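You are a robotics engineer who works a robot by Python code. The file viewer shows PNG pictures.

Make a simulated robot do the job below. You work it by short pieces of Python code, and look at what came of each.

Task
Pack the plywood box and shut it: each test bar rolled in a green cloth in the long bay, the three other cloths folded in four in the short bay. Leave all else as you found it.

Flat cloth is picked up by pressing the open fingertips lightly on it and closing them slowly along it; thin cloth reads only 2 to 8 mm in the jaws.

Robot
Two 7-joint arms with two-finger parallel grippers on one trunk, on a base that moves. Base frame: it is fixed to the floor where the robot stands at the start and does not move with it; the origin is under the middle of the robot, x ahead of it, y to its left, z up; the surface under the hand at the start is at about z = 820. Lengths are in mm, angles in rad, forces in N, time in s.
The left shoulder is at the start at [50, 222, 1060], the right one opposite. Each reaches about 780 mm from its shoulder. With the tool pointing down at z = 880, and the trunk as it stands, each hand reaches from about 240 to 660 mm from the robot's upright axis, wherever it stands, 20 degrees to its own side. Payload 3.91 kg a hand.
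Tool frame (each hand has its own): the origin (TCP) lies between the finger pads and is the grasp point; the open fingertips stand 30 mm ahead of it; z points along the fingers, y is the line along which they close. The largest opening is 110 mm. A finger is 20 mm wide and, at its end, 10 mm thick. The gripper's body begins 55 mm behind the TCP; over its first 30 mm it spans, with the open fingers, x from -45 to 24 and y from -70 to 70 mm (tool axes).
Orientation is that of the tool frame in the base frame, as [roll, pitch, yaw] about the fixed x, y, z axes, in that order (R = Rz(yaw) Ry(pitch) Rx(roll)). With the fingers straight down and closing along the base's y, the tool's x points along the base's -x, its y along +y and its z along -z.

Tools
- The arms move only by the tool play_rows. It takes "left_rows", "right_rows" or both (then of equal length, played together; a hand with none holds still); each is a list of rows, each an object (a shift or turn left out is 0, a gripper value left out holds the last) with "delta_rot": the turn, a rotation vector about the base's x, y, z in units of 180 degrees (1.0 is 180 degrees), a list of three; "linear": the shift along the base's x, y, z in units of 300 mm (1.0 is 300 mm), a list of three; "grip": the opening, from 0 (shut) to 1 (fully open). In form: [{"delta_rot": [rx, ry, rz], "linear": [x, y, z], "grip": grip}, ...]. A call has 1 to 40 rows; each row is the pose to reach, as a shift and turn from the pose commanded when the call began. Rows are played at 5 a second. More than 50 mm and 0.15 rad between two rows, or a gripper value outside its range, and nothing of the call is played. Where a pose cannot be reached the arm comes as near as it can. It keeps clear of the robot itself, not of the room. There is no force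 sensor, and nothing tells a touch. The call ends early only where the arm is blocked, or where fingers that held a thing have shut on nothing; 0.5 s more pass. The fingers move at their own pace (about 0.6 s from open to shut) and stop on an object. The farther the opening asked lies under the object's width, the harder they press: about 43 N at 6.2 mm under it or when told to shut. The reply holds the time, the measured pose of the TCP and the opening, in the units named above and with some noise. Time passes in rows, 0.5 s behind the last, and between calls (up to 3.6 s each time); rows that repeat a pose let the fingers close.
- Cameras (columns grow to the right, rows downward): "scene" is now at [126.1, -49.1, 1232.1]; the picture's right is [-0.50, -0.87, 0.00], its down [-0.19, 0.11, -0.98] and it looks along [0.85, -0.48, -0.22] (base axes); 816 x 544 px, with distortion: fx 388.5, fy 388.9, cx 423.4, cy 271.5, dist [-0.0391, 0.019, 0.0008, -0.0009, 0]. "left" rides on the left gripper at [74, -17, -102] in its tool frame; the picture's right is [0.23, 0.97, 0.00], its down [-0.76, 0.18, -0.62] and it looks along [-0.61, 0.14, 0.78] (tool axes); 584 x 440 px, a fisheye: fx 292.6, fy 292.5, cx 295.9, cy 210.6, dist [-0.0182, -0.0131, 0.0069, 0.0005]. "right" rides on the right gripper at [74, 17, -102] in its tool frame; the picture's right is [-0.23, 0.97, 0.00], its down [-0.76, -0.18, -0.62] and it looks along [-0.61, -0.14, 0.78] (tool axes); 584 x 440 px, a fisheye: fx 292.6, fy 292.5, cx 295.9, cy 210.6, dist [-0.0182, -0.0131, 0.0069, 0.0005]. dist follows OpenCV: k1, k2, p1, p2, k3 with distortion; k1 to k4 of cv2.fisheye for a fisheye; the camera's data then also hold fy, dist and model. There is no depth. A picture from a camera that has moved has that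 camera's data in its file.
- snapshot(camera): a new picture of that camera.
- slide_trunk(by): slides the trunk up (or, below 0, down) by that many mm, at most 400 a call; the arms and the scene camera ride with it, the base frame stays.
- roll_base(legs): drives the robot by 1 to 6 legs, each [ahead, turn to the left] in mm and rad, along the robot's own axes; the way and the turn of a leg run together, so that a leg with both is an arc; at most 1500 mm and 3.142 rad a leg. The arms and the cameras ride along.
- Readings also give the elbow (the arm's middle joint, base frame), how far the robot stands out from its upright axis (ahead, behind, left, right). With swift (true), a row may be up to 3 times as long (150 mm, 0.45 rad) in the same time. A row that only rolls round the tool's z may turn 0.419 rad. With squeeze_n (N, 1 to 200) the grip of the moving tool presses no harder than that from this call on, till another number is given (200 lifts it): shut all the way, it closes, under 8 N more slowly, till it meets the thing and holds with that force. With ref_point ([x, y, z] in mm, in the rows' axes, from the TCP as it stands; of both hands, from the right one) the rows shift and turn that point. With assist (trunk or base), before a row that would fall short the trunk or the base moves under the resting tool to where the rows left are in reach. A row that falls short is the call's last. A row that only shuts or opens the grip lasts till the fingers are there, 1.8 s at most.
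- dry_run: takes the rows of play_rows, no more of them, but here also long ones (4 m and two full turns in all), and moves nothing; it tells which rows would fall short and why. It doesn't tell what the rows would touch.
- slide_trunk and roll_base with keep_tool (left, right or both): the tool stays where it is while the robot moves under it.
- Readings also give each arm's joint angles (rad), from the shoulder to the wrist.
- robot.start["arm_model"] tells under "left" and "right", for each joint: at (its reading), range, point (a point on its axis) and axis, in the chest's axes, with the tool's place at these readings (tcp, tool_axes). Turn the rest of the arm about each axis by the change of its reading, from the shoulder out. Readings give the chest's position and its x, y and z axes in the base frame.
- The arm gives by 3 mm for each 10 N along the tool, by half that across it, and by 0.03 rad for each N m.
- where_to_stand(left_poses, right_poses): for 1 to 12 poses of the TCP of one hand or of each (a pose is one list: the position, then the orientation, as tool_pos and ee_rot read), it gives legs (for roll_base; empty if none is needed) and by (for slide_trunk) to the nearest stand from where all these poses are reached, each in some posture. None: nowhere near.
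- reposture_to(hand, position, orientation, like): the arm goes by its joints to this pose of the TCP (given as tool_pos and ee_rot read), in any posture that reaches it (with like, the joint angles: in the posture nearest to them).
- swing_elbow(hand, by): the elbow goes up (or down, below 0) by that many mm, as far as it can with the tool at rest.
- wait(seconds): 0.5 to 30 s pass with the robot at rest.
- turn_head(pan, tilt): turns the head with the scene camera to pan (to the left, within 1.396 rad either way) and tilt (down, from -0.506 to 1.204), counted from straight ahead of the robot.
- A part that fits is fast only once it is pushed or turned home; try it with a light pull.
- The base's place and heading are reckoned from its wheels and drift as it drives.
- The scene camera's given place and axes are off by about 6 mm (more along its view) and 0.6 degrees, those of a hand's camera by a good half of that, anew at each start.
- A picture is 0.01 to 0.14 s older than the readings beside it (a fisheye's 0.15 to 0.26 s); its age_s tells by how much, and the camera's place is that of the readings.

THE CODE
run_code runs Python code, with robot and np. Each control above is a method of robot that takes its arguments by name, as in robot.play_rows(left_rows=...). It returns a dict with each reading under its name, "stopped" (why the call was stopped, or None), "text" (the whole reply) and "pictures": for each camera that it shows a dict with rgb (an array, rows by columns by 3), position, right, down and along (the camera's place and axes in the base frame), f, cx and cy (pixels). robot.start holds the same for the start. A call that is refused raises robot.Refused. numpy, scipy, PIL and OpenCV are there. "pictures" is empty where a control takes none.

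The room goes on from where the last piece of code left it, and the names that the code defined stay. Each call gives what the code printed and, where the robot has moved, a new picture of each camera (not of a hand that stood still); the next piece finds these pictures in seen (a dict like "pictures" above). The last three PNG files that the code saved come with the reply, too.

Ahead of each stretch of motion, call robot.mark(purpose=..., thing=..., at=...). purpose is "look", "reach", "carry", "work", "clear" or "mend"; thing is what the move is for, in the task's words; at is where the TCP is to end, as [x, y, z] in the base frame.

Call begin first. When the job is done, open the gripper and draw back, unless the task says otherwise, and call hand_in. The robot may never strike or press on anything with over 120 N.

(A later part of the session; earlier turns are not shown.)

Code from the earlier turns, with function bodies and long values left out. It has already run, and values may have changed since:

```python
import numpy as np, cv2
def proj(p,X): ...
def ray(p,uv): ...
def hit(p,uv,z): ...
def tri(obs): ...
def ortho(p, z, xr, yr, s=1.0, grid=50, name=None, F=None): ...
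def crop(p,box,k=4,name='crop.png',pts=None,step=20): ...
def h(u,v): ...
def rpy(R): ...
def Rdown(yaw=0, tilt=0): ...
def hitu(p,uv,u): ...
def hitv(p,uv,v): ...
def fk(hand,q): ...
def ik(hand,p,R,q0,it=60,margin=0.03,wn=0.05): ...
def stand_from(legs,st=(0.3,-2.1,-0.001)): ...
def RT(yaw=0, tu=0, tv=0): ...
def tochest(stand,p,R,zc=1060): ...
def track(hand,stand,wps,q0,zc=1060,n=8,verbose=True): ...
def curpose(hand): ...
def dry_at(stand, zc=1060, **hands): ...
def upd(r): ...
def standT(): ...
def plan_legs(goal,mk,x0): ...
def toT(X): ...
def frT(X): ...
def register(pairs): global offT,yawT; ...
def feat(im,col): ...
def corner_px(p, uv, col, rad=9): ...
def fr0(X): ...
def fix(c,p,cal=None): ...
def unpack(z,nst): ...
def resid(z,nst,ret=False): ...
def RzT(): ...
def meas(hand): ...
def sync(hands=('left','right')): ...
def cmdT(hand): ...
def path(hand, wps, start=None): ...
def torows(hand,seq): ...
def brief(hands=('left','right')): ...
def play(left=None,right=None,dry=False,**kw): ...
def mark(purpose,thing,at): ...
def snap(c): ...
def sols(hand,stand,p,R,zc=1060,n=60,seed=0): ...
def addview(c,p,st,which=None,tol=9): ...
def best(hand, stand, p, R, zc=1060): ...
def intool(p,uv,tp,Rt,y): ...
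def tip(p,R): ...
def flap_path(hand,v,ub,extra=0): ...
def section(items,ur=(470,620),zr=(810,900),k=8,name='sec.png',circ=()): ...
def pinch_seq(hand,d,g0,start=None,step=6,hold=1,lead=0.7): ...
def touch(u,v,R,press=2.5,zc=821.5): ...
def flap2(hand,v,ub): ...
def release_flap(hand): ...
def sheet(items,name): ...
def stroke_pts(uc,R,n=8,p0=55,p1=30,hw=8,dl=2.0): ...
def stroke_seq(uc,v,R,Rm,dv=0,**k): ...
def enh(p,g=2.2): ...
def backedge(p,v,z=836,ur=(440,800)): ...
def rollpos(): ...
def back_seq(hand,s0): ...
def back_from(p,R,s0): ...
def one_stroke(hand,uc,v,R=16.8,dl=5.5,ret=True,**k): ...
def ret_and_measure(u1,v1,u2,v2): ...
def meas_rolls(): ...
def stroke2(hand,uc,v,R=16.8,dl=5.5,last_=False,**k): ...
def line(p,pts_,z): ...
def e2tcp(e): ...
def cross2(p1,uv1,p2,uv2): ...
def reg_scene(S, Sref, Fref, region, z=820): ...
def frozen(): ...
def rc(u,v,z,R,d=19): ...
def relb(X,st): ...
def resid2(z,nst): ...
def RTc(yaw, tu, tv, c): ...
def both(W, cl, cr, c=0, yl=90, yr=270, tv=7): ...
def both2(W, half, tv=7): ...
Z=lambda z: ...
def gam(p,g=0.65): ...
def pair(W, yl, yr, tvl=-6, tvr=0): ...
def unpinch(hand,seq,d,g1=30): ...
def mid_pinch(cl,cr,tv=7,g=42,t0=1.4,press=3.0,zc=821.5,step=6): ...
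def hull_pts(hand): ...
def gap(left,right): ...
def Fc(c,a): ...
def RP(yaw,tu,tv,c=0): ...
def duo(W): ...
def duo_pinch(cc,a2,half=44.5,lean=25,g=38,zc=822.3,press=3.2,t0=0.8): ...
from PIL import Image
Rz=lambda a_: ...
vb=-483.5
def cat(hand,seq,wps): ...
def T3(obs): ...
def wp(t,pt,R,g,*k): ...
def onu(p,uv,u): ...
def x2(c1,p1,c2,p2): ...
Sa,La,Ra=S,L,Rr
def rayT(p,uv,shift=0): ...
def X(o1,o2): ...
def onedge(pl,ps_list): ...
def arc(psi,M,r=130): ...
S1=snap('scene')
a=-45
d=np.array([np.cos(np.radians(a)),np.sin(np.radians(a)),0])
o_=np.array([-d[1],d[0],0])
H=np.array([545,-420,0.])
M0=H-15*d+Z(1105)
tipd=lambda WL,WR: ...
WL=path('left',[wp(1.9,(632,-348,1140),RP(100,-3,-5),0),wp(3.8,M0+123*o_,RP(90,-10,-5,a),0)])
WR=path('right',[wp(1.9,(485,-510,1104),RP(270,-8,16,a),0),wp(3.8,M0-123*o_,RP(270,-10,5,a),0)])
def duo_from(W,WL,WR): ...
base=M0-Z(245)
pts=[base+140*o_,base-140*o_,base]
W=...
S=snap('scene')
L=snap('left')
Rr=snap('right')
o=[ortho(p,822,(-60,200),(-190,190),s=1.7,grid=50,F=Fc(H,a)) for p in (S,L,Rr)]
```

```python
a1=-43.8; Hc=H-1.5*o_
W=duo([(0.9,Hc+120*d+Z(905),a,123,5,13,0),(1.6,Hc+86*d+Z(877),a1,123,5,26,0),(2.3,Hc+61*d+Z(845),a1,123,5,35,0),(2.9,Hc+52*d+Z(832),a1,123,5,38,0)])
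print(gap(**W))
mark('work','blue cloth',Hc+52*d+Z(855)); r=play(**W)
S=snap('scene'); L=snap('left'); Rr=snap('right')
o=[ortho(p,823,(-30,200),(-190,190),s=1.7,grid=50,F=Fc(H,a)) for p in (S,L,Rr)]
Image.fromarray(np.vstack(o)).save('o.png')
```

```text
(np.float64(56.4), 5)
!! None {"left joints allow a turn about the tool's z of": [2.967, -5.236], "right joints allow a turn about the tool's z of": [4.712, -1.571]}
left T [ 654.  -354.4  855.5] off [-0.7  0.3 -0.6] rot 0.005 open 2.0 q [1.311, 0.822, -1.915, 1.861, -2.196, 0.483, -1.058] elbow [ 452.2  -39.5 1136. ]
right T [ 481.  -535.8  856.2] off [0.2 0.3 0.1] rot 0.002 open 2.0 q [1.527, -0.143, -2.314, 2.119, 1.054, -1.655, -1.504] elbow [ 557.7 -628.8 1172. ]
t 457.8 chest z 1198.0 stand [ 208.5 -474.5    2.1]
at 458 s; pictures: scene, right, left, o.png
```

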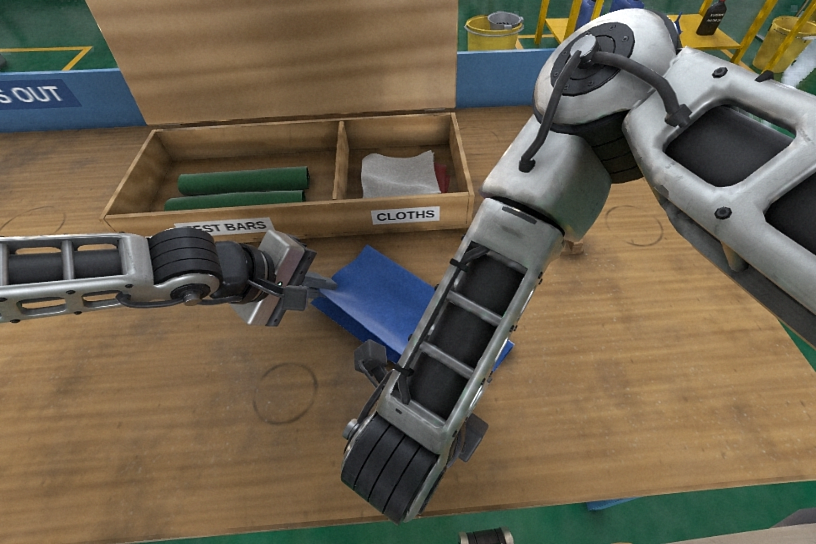

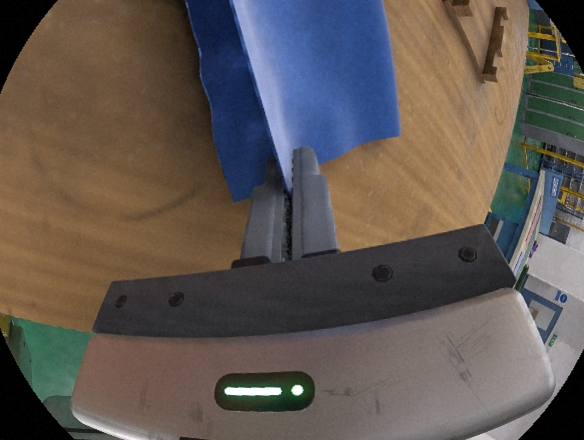

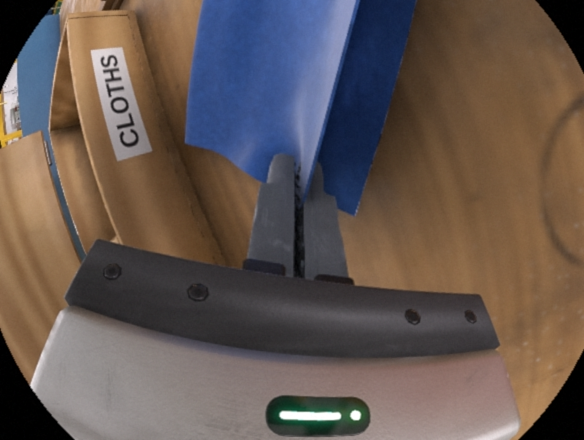

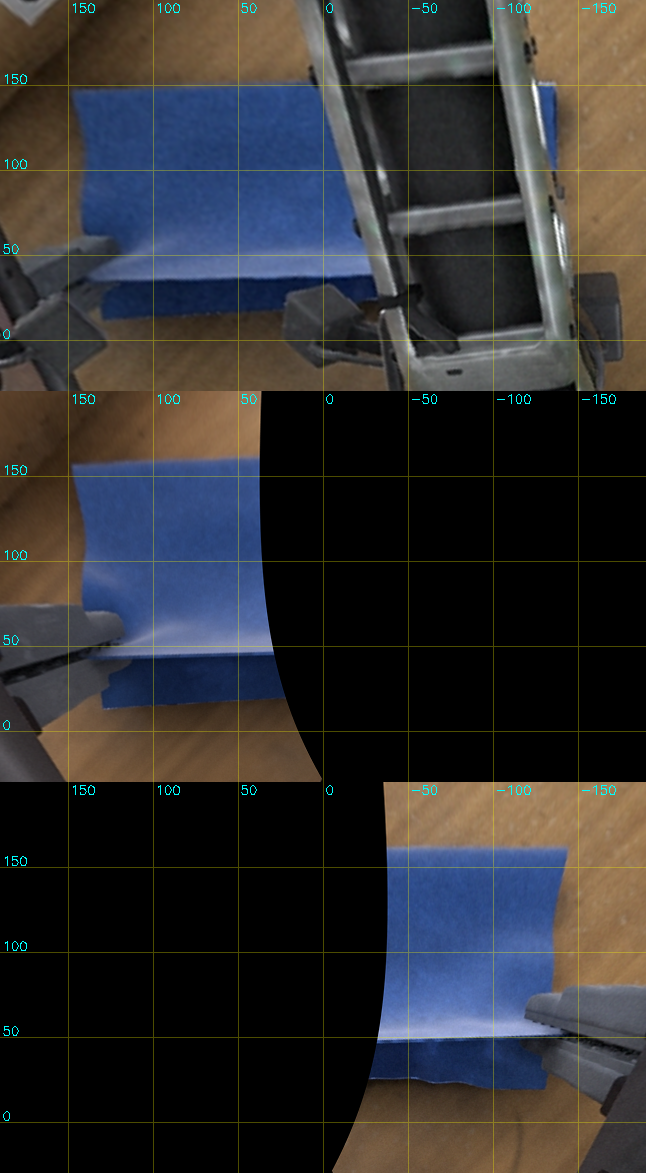

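```python
def duo2(W,pre=None):
    # as duo, with an extra entry for the right hand's yaw: (t,mid,angle,half,lean,tu,opening,yaw_right[,'stop'])
    out={}
    for hand,sg in(('left',-1),('right',1)):
        wps=[]
        for w in W:
            R=RP(90 if hand=='left' else w[7],w[5],sg*w[4],w[2]); a_=np.radians(w[2]); o=-sg*w[3]*np.array([-np.sin(a_),np.cos(a_),0])
            wps.append((w[0],tip(np.array(w[1],float)+o,R),R,w[6])+tuple(w[8:]))
        out[hand]=path(hand,wps) if pre is None else cat(hand,pre[hand],wps)
    return out
cc=H+83*d+2*o_; a2=46; print(cc)
W1=duo2([(0.2,Hc+52*d+Z(835),a1,123,5,38,14,270,'stop'),(0.8,Hc+32*d+Z(848),a1,123,5,38,18,270),(1.4,Hc+12*d+Z(876),a1,123,5,32,24,270),
        (3.0,Hc+45*d+Z(892),-14,118,10,14,32,210),(4.6,Hc+70*d+Z(890),16,98,16,4,38,150),(6.4,cc+Z(872),a2,60,22,0,38,90)])
print(gap(**W1)); print(play(**W1,dry=True)['text'][:700])
W2=duo2([(0.6,cc+Z(823),a2,42,25,0,38,90),(1.2,(640,-470,972),32,42,25,4,0,90),(1.8,(780,-478,1050),8,42,25,28,0,90),(2.2,(977,vb,995),0,42,25,56,0,90),(2.6,(899,vb,910),0,42,25,32,0,90),(3.0,(838,vb,866),0,42,25,11,0,90)],pre={k:W1[k][::2]+[W1[k][-1]] for k in W1})
print(gap(**W2)); print(play(**W2,dry=True)['text'][:900])
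```

```text
[ 605.1 -477.3    0. ]
(np.float64(54.2), 7)
left 32 rows, max step 14 mm 0.082 rad
right 32 rows, max step 18 mm 0.110 rad
DRY: every row is in reach
every row is in reach
(np.float64(56.5), 1)
left 32 rows, max step 117 mm 0.255 rad
right 32 rows, max step 106 mm 0.255 rad
DRY: every row is in reach
every row is in reach
at 458 s; pictures: scene
```

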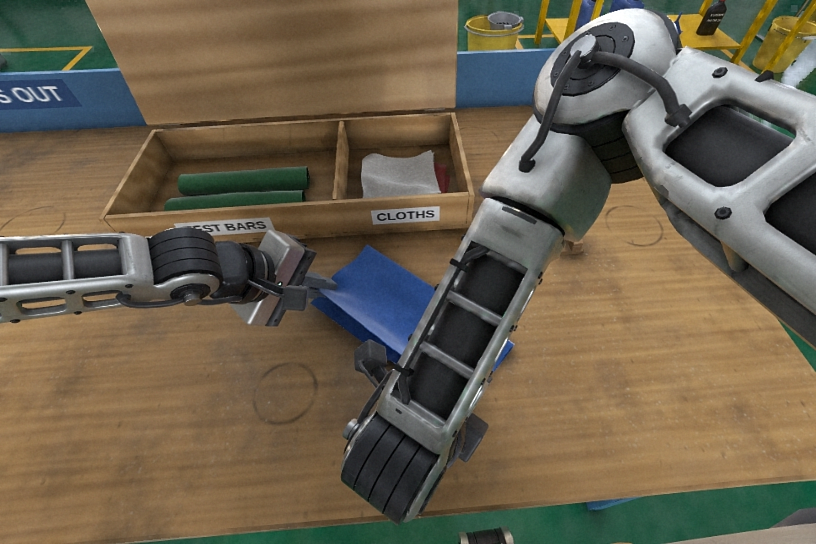

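```python
def boxd(P,lo,hi):
    lo=np.array(lo,float); hi=np.array(hi,float); return np.linalg.norm(np.maximum(0,np.maximum(lo-P,P-hi)),axis=1)
OBS={'front':((778,-596,820),(787,-17,894)),'right':((778,-596,820),(1018,-587,894)),'div':((778,-380,820),(1018,-372,894)),'back':((1009,-596,820),(1018,-17,905)),'rack':((702,-778,820),(850,-630,846))}
def clear(hand,seq,obs=OBS):
    hp=hull_pts(hand); out={}
    for k,(lo,hi) in obs.items():
        ds=[boxd(w[0]+hp@w[1].T,lo,hi).min() for w in seq]; out[k]=(round(min(ds)),int(np.argmin(ds)))
    body=hp[hp[:,2]<-50]; out['table']=round(min((w[0]+body@w[1].T)[:,2].min() for w in seq)-820)
    return out
hp=hull_pts('right'); print(hp.shape,hp.min(0),hp.max(0))
for h_ in W1: print(h_,clear(h_,W1[h_]),clear(h_,W2[h_][17:]))
```

```text
(106, 3) [ -52.8  -70.  -240. ] [108.6  70.   30. ]
left {'front': (86, 0), 'right': (220, 0), 'div': (88, 0), 'back': (305, 0), 'rack': (229, 31), 'table': 36} {'front': (16, 14), 'right': (136, 14), 'div': (21, 13), 'back': (73, 11), 'rack': (180, 14), 'table': 61}
right {'front': (64, 31), 'right': (74, 31), 'div': (141, 31), 'back': (259, 31), 'rack': (91, 24), 'table': 36} {'front': (16, 14), 'right': (28, 13), 'div': (124, 2), 'back': (73, 11), 'rack': (56, 2), 'table': 70}
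at 458 s; pictures: none, as the robot has not moved
```

```python
mark('reach','blue cloth',cc+Z(900)); r=play(**W1)
S=snap('scene'); L=snap('left'); Rr=snap('right')
o=[ortho(p,824,(-170,170),(-110,110),s=2,grid=50,F=Fc(cc,a2)) for p in (S,L,Rr)]
Image.fromarray(np.hstack(o)).save('o.png')
```

```text
!! None {"left joints allow a turn about the tool's z of": [4.712, -2.967], "right joints allow a turn about the tool's z of": [4.887, -1.571]}
left T [ 553.8 -427.8  899.6] off [-0.1 -0.  -0.2] rot 0.005 open 38.4 q [1.278, 0.595, -1.749, 2.18, -2.272, 1.185, 0.908] elbow [ 492.1  -92.9 1122. ]
right T [ 656.2 -526.7  899.6] off [-0.2  0.1 -0.2] rot 0.005 open 37.8 q [1.491, 0.447, -1.868, 1.414, 1.958, -1.175, -1.501] elbow [ 547.8 -797.2 1171. ]
t 464.6 chest z 1199.3 stand [ 208.5 -474.5    1.9]
at 465 s; pictures: scene, right, left, o.png
```

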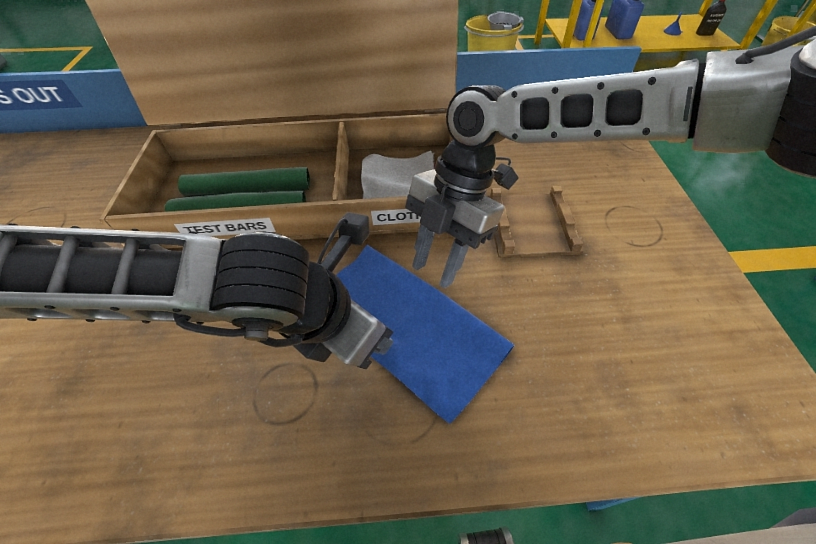

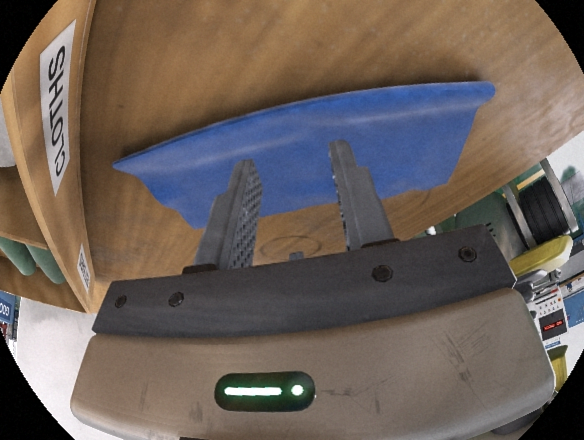

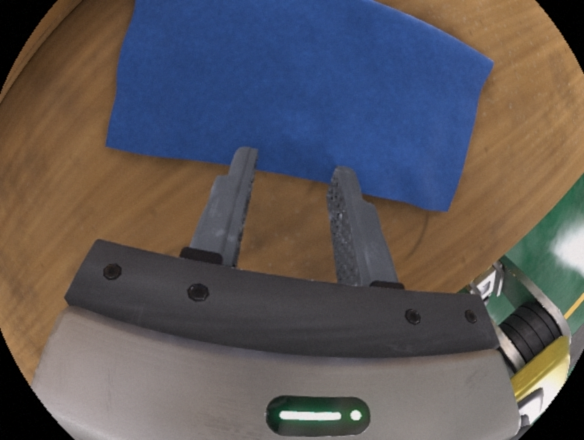

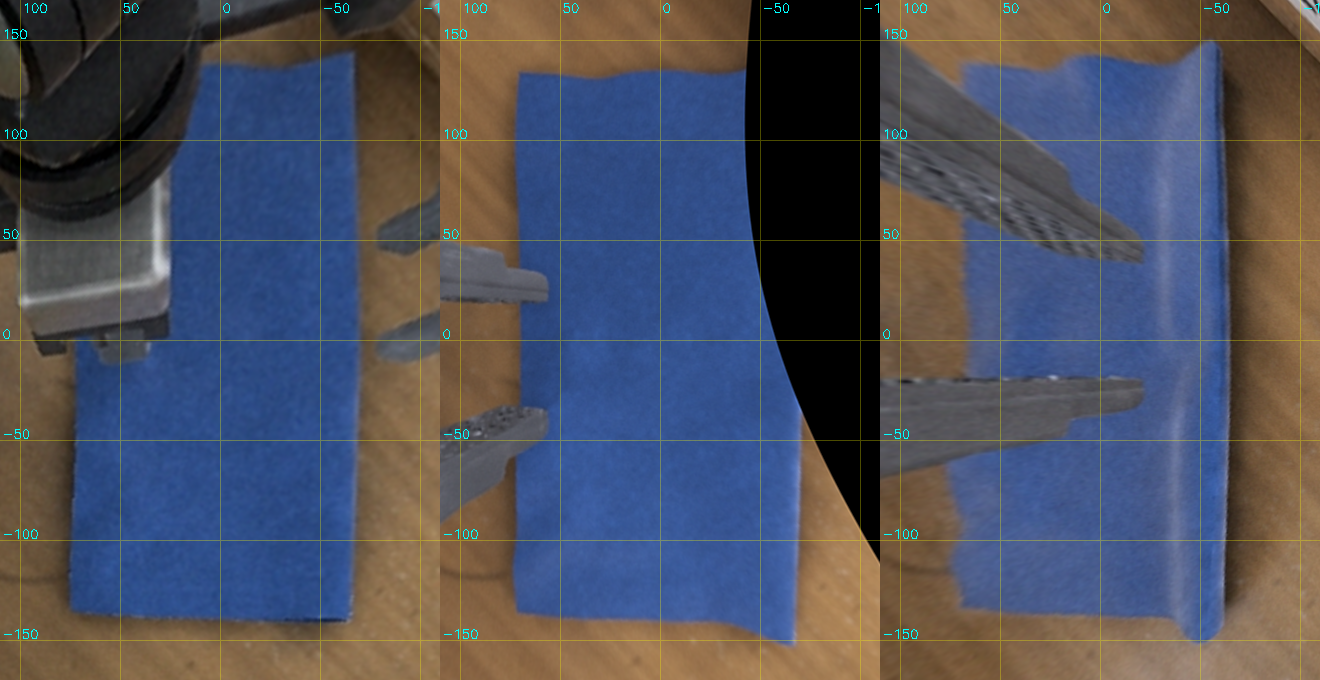

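```python
cc2=cc+Rz(a2)@np.array([-0.5,4,0]); g=38
zt_=822.9+10*np.sin(np.radians(25))-3.2
W=duo2([(0.8,cc2+Z(zt_+18),a2,44,25,0,g,90),(1.4,cc2+Z(zt_),a2,44,25,0,g,90)])
for hand in W: W[hand]+=[W[hand][-1]]+pinch_seq(hand,[0,0,0],g,start=W[hand][-1][:2],step=6.4)
print(gap(**W),clear('right',W['right']))
mark('reach','blue cloth',cc2+Z(850)); r=play(**W)
S=snap('scene'); L=snap('left'); Rr=snap('right')
o=[ortho(p,824,(-170,170),(-110,110),s=2,grid=50,F=Fc(cc,a2)) for p in (S,L,Rr)]
Image.fromarray(np.hstack(o)).save('o.png')
```

```text
(np.float64(69.9), 4) {'front': (43, 6), 'right': (43, 6), 'div': (125, 6), 'back': (259, 0), 'rack': (57, 6), 'table': 71}
!! None {"left joints allow a turn about the tool's z of": [4.712, -2.967], "right joints allow a turn about the tool's z of": [4.887, -1.396]}
left T [ 561.3 -436.2  854.1] off [ 0.2 -0.8  3. ] rot 0.010 open 4.2 q [1.176, 0.571, -1.808, 2.079, -2.445, 1.065, 0.923] elbow [ 486.3  -99.4 1095. ]
right T [ 642.9 -514.1  853.4] off [0.3 0.2 2.3] rot 0.007 open 2.5 q [1.384, 0.401, -1.883, 1.34, 1.97, -1.107, -1.566] elbow [ 547.1 -785.  1142. ]
t 473.5 chest z 1199.9 stand [ 208.5 -474.5    2.1]
at 474 s; pictures: scene, right, left, o.png
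```

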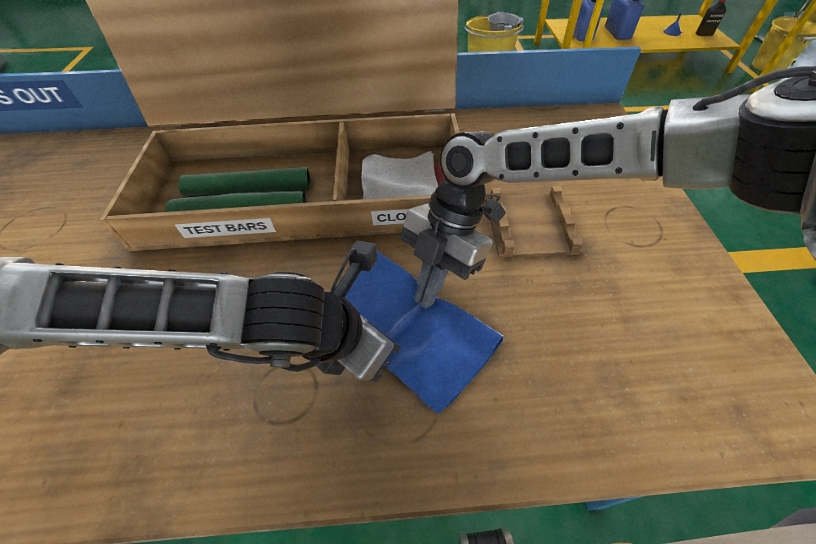

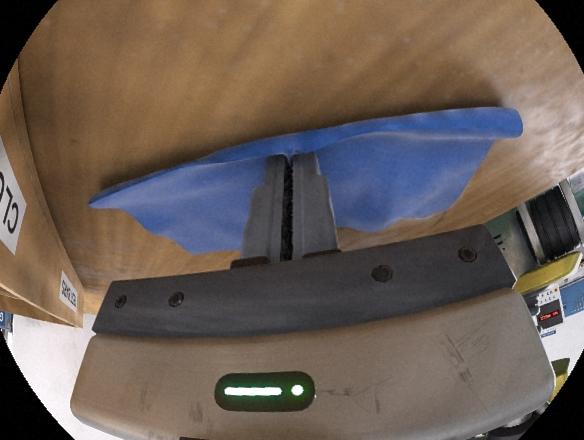

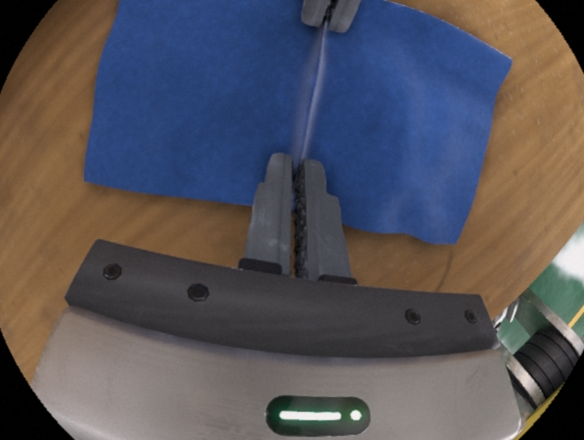

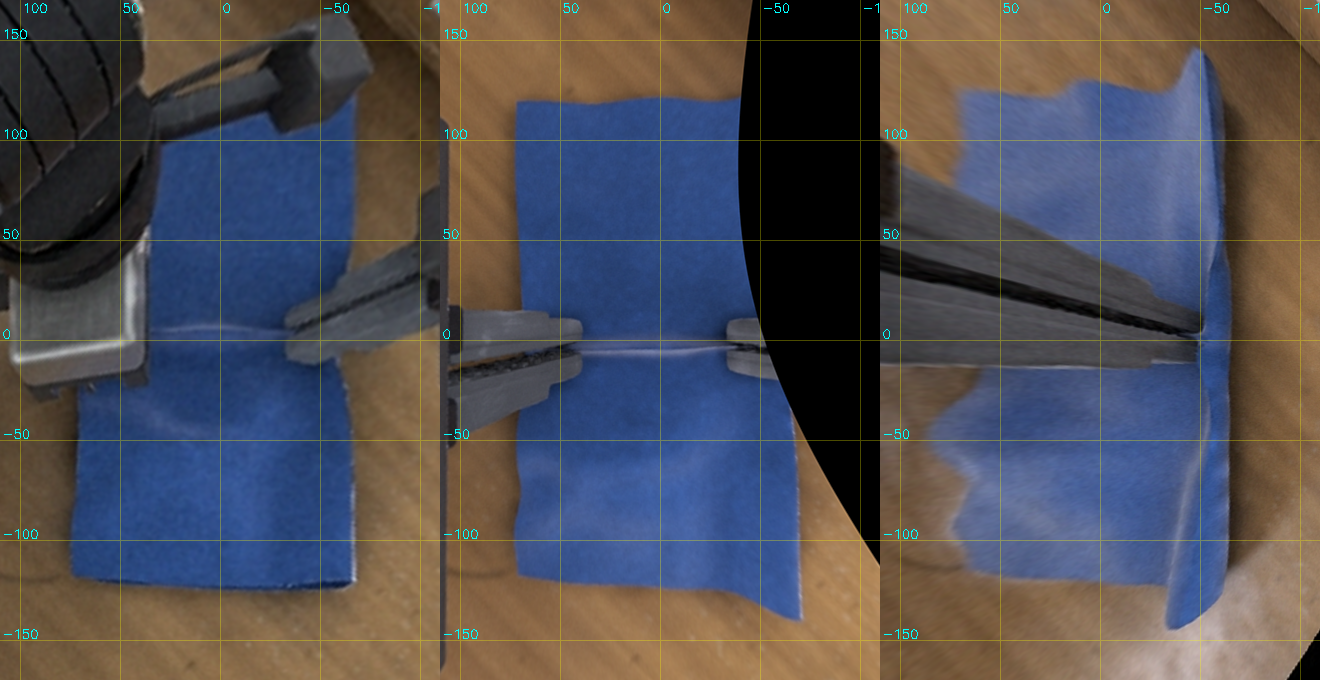

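```python
W=duo2([(0.9,cc2+Z(880),a2,44,25,0,0,90),(2.2,(635,-468,972),32,44,25,4,0,90)])
mark('work','blue cloth',(635,-468,1000)); r=play(**W)
S=snap('scene'); L=snap('left'); Rr=snap('right')
```

```text
!! None {"left joints allow a turn about the tool's z of": [3.665, -2.618], "right joints allow a turn about the tool's z of": [4.712, -1.745]}
left T [ 603.1 -421.   999.5] off [-0.3 -0.1  0.4] rot 0.007 open 4.2 q [1.511, 0.663, -1.614, 2.136, -1.913, 1.157, 0.473] elbow [ 492.2  -75.5 1185. ]
right T [ 662.9 -517.6  998.5] off [-0.5 -0.6 -0.6] rot 0.001 open 2.2 q [1.665, 0.557, -1.799, 1.581, 2.037, -1.148, -1.218] elbow [ 535.3 -827.7 1220. ]
t 476.9 chest z 1200.0 stand [ 208.5 -474.5    2.1]
at 478 s; pictures: scene, right, left
```

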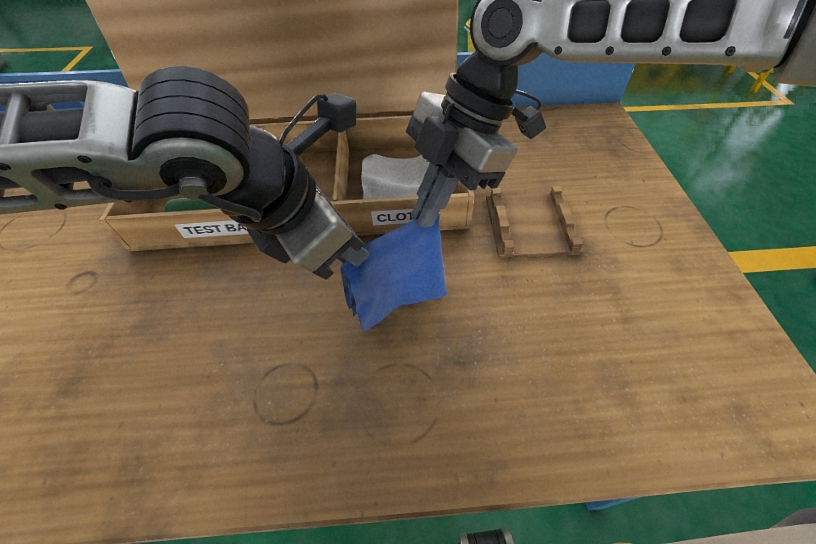

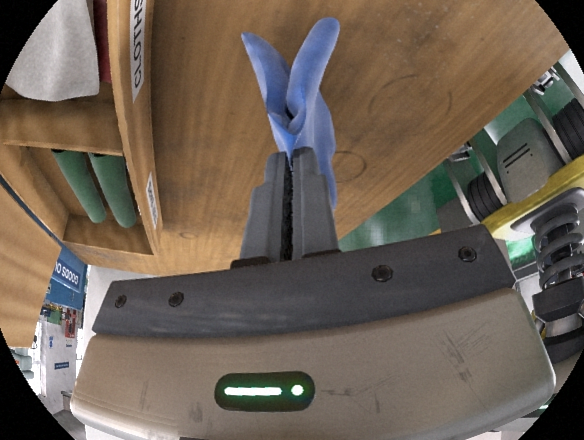

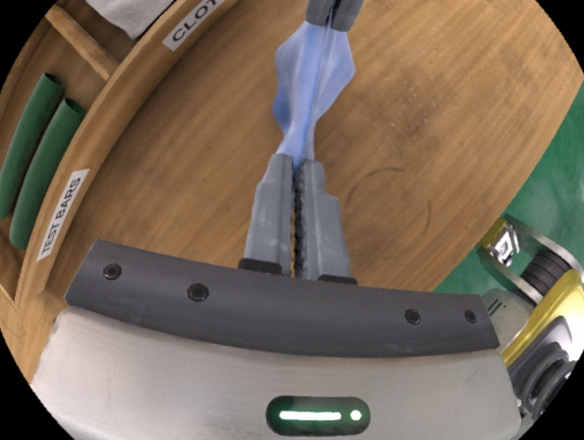

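```python
crop(gam(Ra,0.8),(310,0,440,50),k=8,name='c.png',step=10)
crop(gam(La,0.7),(20,110,150,210),k=7,name='c2.png',step=10)
crop(gam(Sa if False else S,0.8),(345,135,460,205),k=8,name='c3.png',step=10)
```

```text
at 478 s; pictures: c.png, c2.png, c3.png
```

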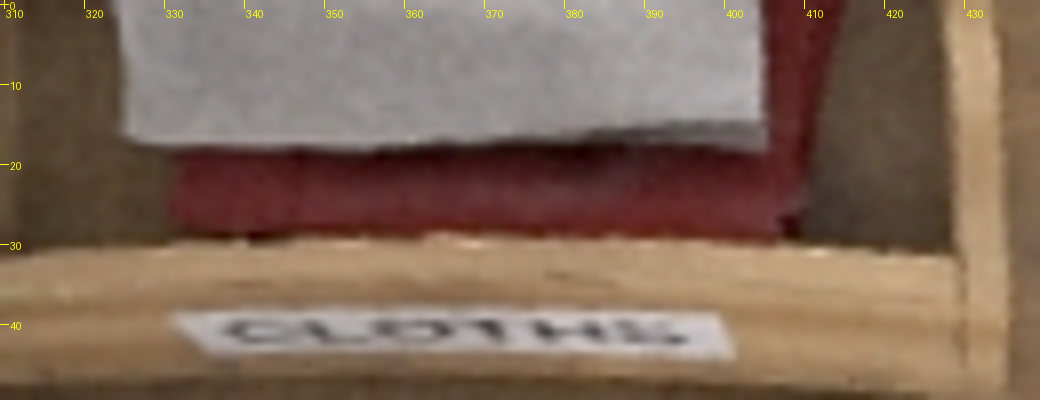

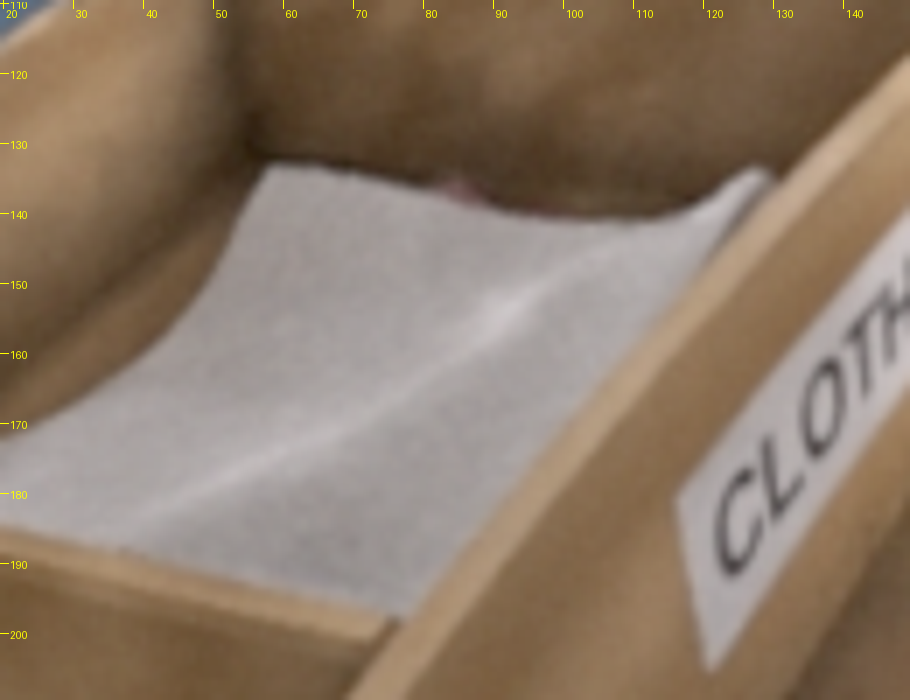

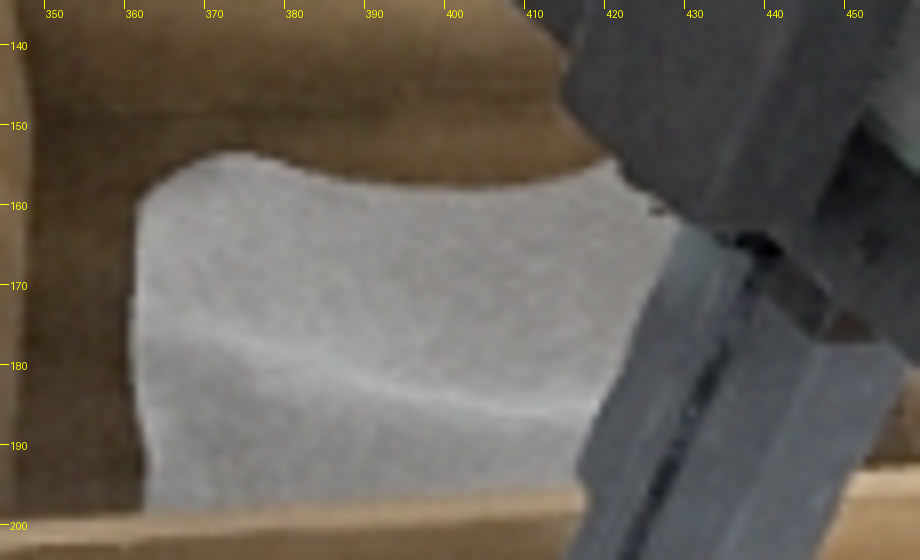

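```python
print('near right top',X((Ra,(404,14.5)),(La,(128,133.5))))
print('far right',X((La,(58,133.5)),(S1,(432.5,151))))
print('near left',X((Ra,(325.5,16.5)),(L,(133,40))), X((Ra,(325.5,16.5)),(Rr,(99,94))))
print('far left bump',X((La,(20,172)),(S,(374,153.5))))
print('crease',X((La,(91,154)),(S,(410,186))),X((La,(42,183)),(S,(366,175))))
```

```text
near right top (array([ 827.5, -549.7,  862.2]), np.float64(2.7))
far right (array([ 961.1, -547.2,  849.9]), np.float64(0.4))
near left (array([ 834.2, -412.9,  839.9]), np.float64(4.2)) (array([ 832.5, -413.7,  847.6]), np.float64(0.5))
far left bump (array([ 939.9, -435.9,  862.3]), np.float64(6.3))
crease (array([ 855.2, -497.9,  856.5]), np.float64(1.0)) (array([ 878.8, -421.7,  865. ]), np.float64(2.0))
at 478 s; pictures: none, as the robot has not moved
```

```python
vb2=-495
W=duo2([(1.4,(790,-487,1046),8,44,25,28,0,90),(2.8,(984,vb2,996),0,44,25,56,0,90),(3.2,(966,vb2,972),0,44,25,51,0,90),(4.0,(905,vb2,917),0,44,25,32,0,90),(5.2,(846,vb2,871),0,44,25,11,0,90)])
print(gap(**W),clear('left',W['left']),clear('right',W['right']))
t_=play(**W,dry=True)['text'][:500]
if t_.startswith('every'):
    mark('carry','blue cloth',(846,vb2,900)); r=play(**W)
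```

```text
(np.float64(68.6), 3) {'front': (23, 23), 'right': (127, 22), 'div': (23, 23), 'back': (70, 14), 'rack': (172, 25), 'table': 95} {'front': (24, 25), 'right': (25, 25), 'div': (150, 21), 'back': (70, 14), 'rack': (81, 25), 'table': 103}
left 26 rows, max step 37 mm 0.112 rad
right 26 rows, max step 35 mm 0.112 rad
DRY: every row is in reach
!! None {"left joints allow a turn about the tool's z of": [1.571, -4.363], "right joints allow a turn about the tool's z of": [4.538, -1.745]}
left T [ 840.4 -438.8  897.8] off [-0.4 -0.4  0.1] rot 0.006 open 3.9 q [1.306, -0.012, -1.442, 0.424, -1.426, 1.065, -1.344] elbow [ 540.6 -265.5 1125. ]
right T [ 839.5 -551.7  896.9] off [-1.3 -0.  -0.8] rot 0.004 open 2.2 q [1.375, 0.293, -1.703, 0.766, 1.929, -0.949, -1.244] elbow [ 555.3 -753.4 1141. ]
t 483.8 chest z 1200.1 stand [ 208.5 -474.5    1.9]
at 484 s; pictures: scene, right, left
```

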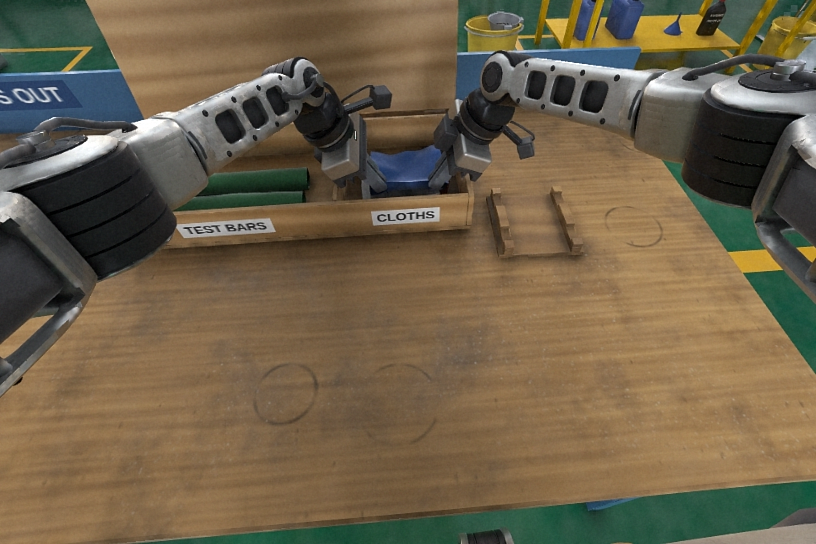

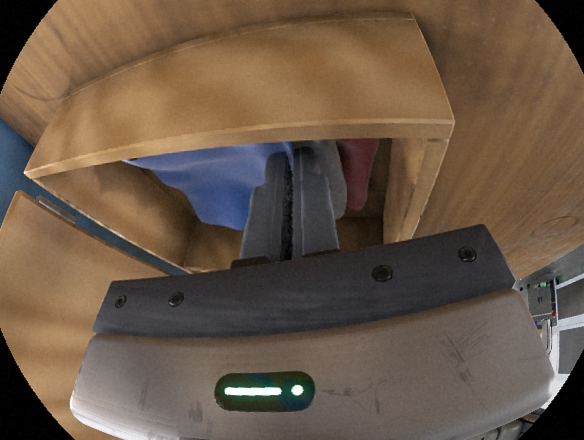

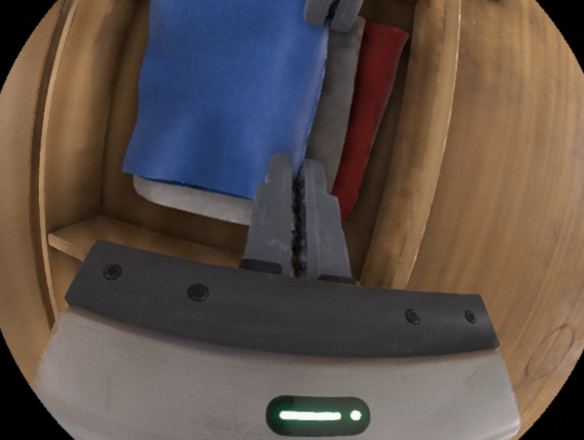

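```python
W=duo2([(0.2,(846,vb2,871),0,44,25,11,12,90,'stop'),(0.6,(838,vb2,872),0,44,25,10,24,90),(1.0,(836,vb2,889),0,46,25,10,24,90),(2.0,(815,vb2,985),0,80,18,14,34,90)])
print(gap(**W),clear('left',W['left']),clear('right',W['right']))
mark('clear','blue cloth',(810,vb2,1010)); r=play(**W)
S=snap('scene'); L=snap('left'); Rr=snap('right')
```

```text
(np.float64(69.9), 0) {'front': (16, 2), 'right': (127, 0), 'div': (24, 0), 'back': (111, 0), 'rack': (172, 0), 'table': 95} {'front': (16, 2), 'right': (25, 0), 'div': (150, 0), 'back': (116, 0), 'rack': (81, 0), 'table': 103}
!! None {"left joints allow a turn about the tool's z of": [2.094, -3.84], "right joints allow a turn about the tool's z of": [4.189, -2.094]}
left T [ 807.7 -405.2 1012.3] off [-0.4  0.5 -0.4] rot 0.005 open 32.2 q [1.52, 0.321, -1.518, 1.096, -1.546, 1.192, -0.892] elbow [ 537.6 -166.7 1186. ]
right T [ 807.6 -584.7 1012. ] off [-0.5 -0.4 -0.7] rot 0.007 open 32.2 q [1.691, 0.531, -1.826, 1.257, 1.815, -1.028, -0.897] elbow [ 537.8 -821.  1227. ]
t 486.5 chest z 1199.5 stand [ 208.5 -474.5    2.1]
at 487 s; pictures: scene, right, left
```

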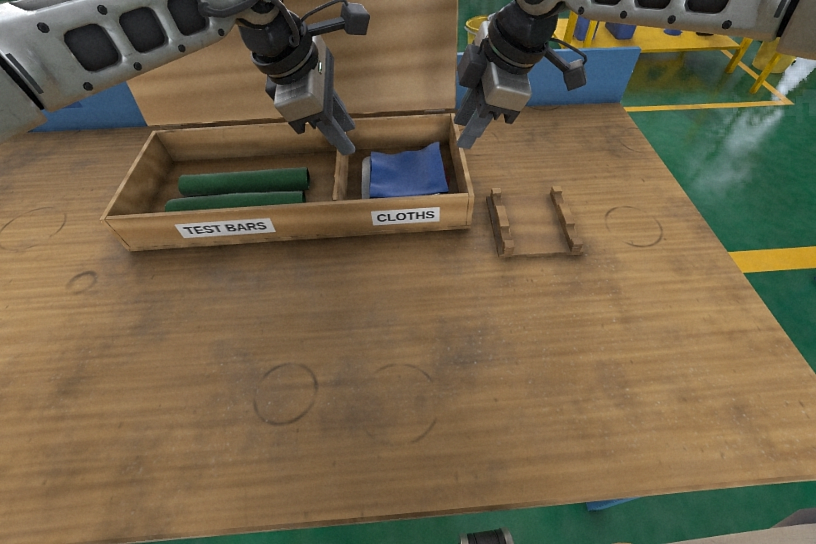

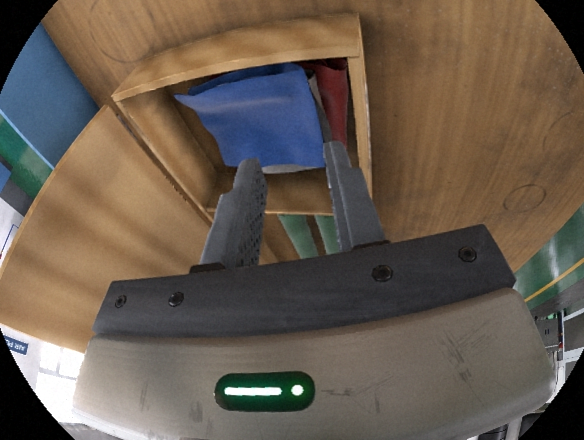

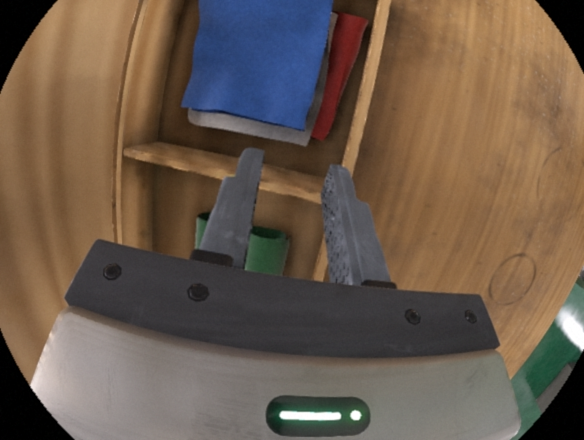

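```python
Sb,Lb_,Rb=S,L,Rr
crop(gam(Rr,0.7),(160,45,360,185),k=6,name='c.png',step=10)
crop(gam(S,0.7),(350,125,470,205),k=9,name='c2.png',step=10)
crop(gam(L,0.7),(170,0,380,160),k=5,name='c3.png',step=10)
```

```text
at 487 s; pictures: c.png, c2.png, c3.png
```

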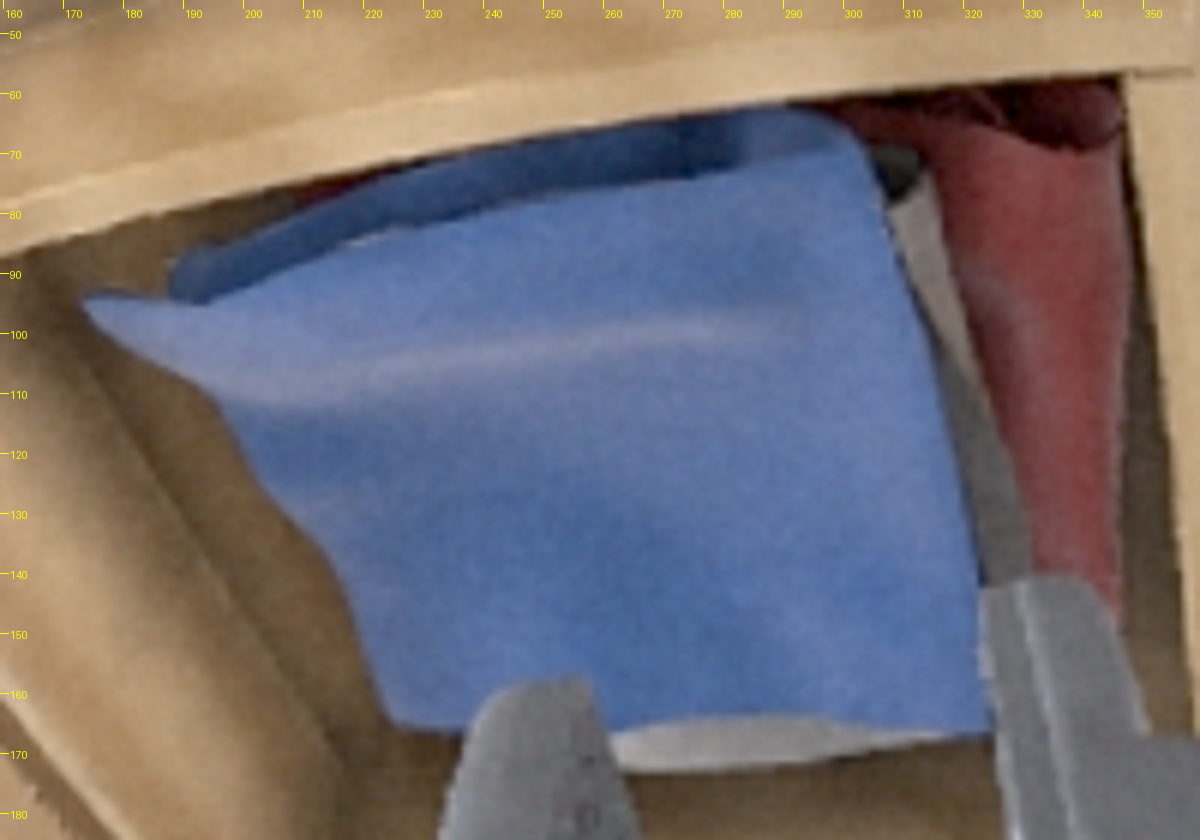

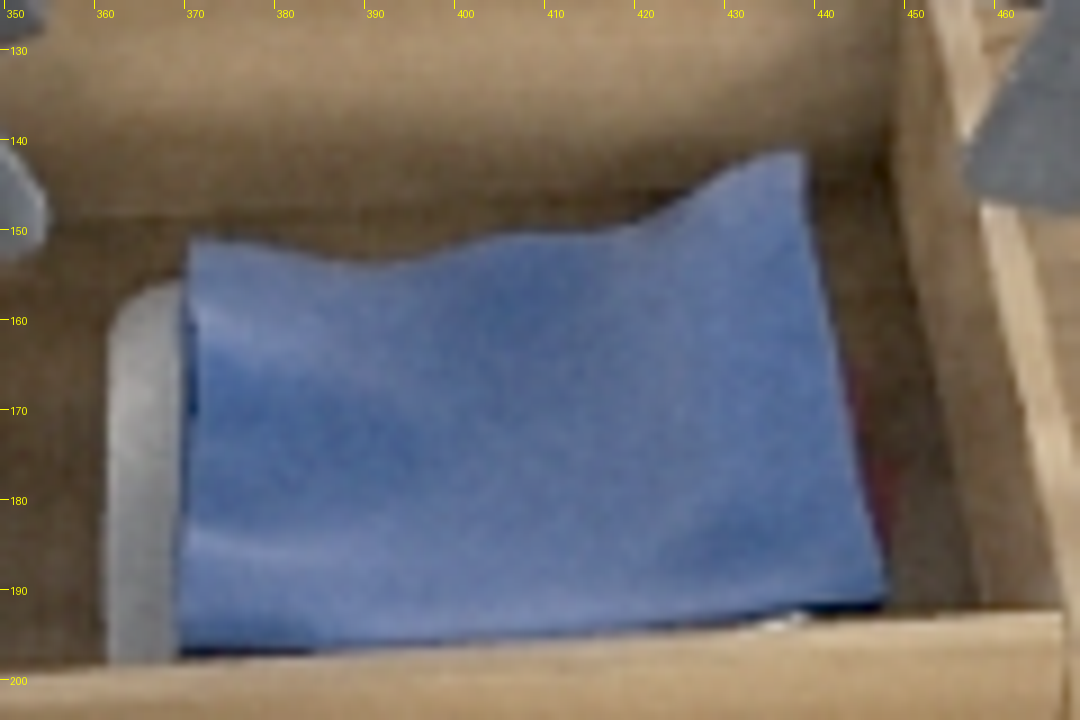

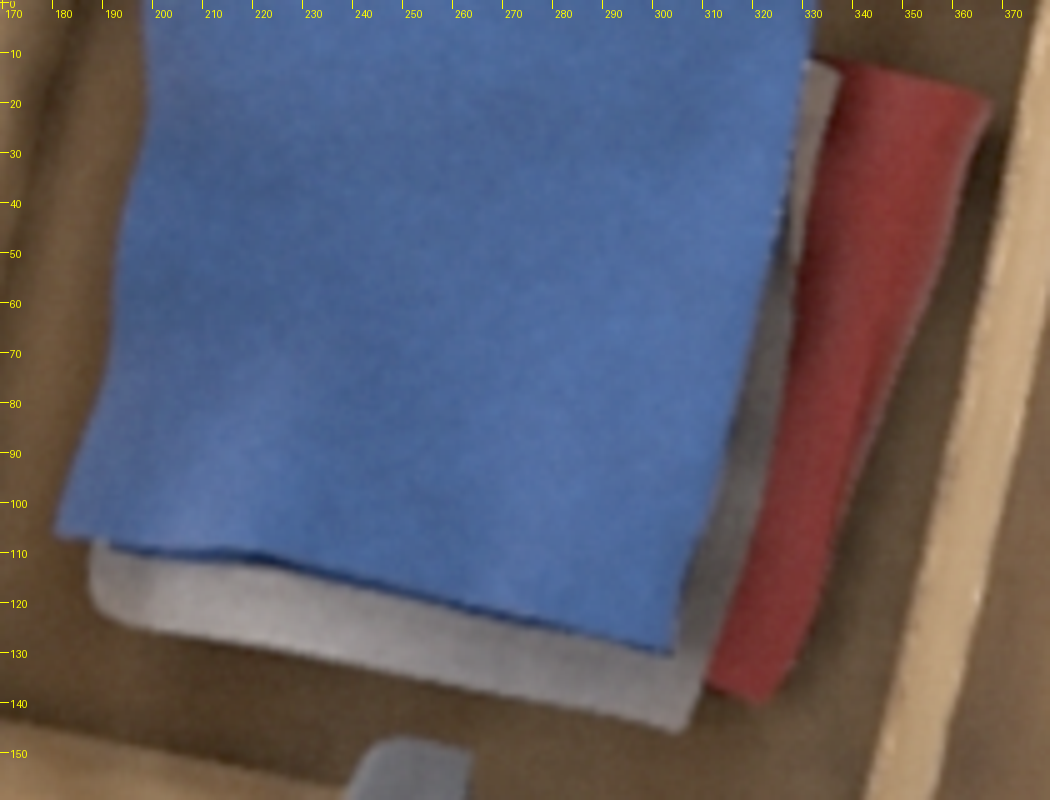

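```python
print('far right',X((S,(438,141.5)),(Rr,(174,94.5))))
print('near right',X((S,(448,189)),(Rr,(303,69))))
print('far left',X((S,(370.7,151.3)),(L,(180.5,106.5))), X((Rr,(224.5,164.5)),(L,(180.5,106.5))))
print('near left',X((S,(369.5,196)),(L,(304,130))))
crop(gam(Rr,0.8),(0,80,200,300),k=4,name='c.png',step=20)
crop(gam(S,0.8),(400,85,480,135),k=12,name='c2.png',step=10)
crop(gam(Rr,0.8),(95,85,175,165),k=11,name='c3.png',step=10)
```

```text
far right (array([ 972.4, -558.6,  862.5]), np.float64(0.6))
near right (array([ 832.7, -562.6,  862.7]), np.float64(1.5))
far left (array([ 964.8, -428.7,  853.2]), np.float64(1.9)) (array([ 967.2, -430. ,  853.5]), np.float64(4.2))
near left (array([ 828.4, -428.5,  861.6]), np.float64(1.6))
at 487 s; pictures: c.png, c2.png, c3.png
```

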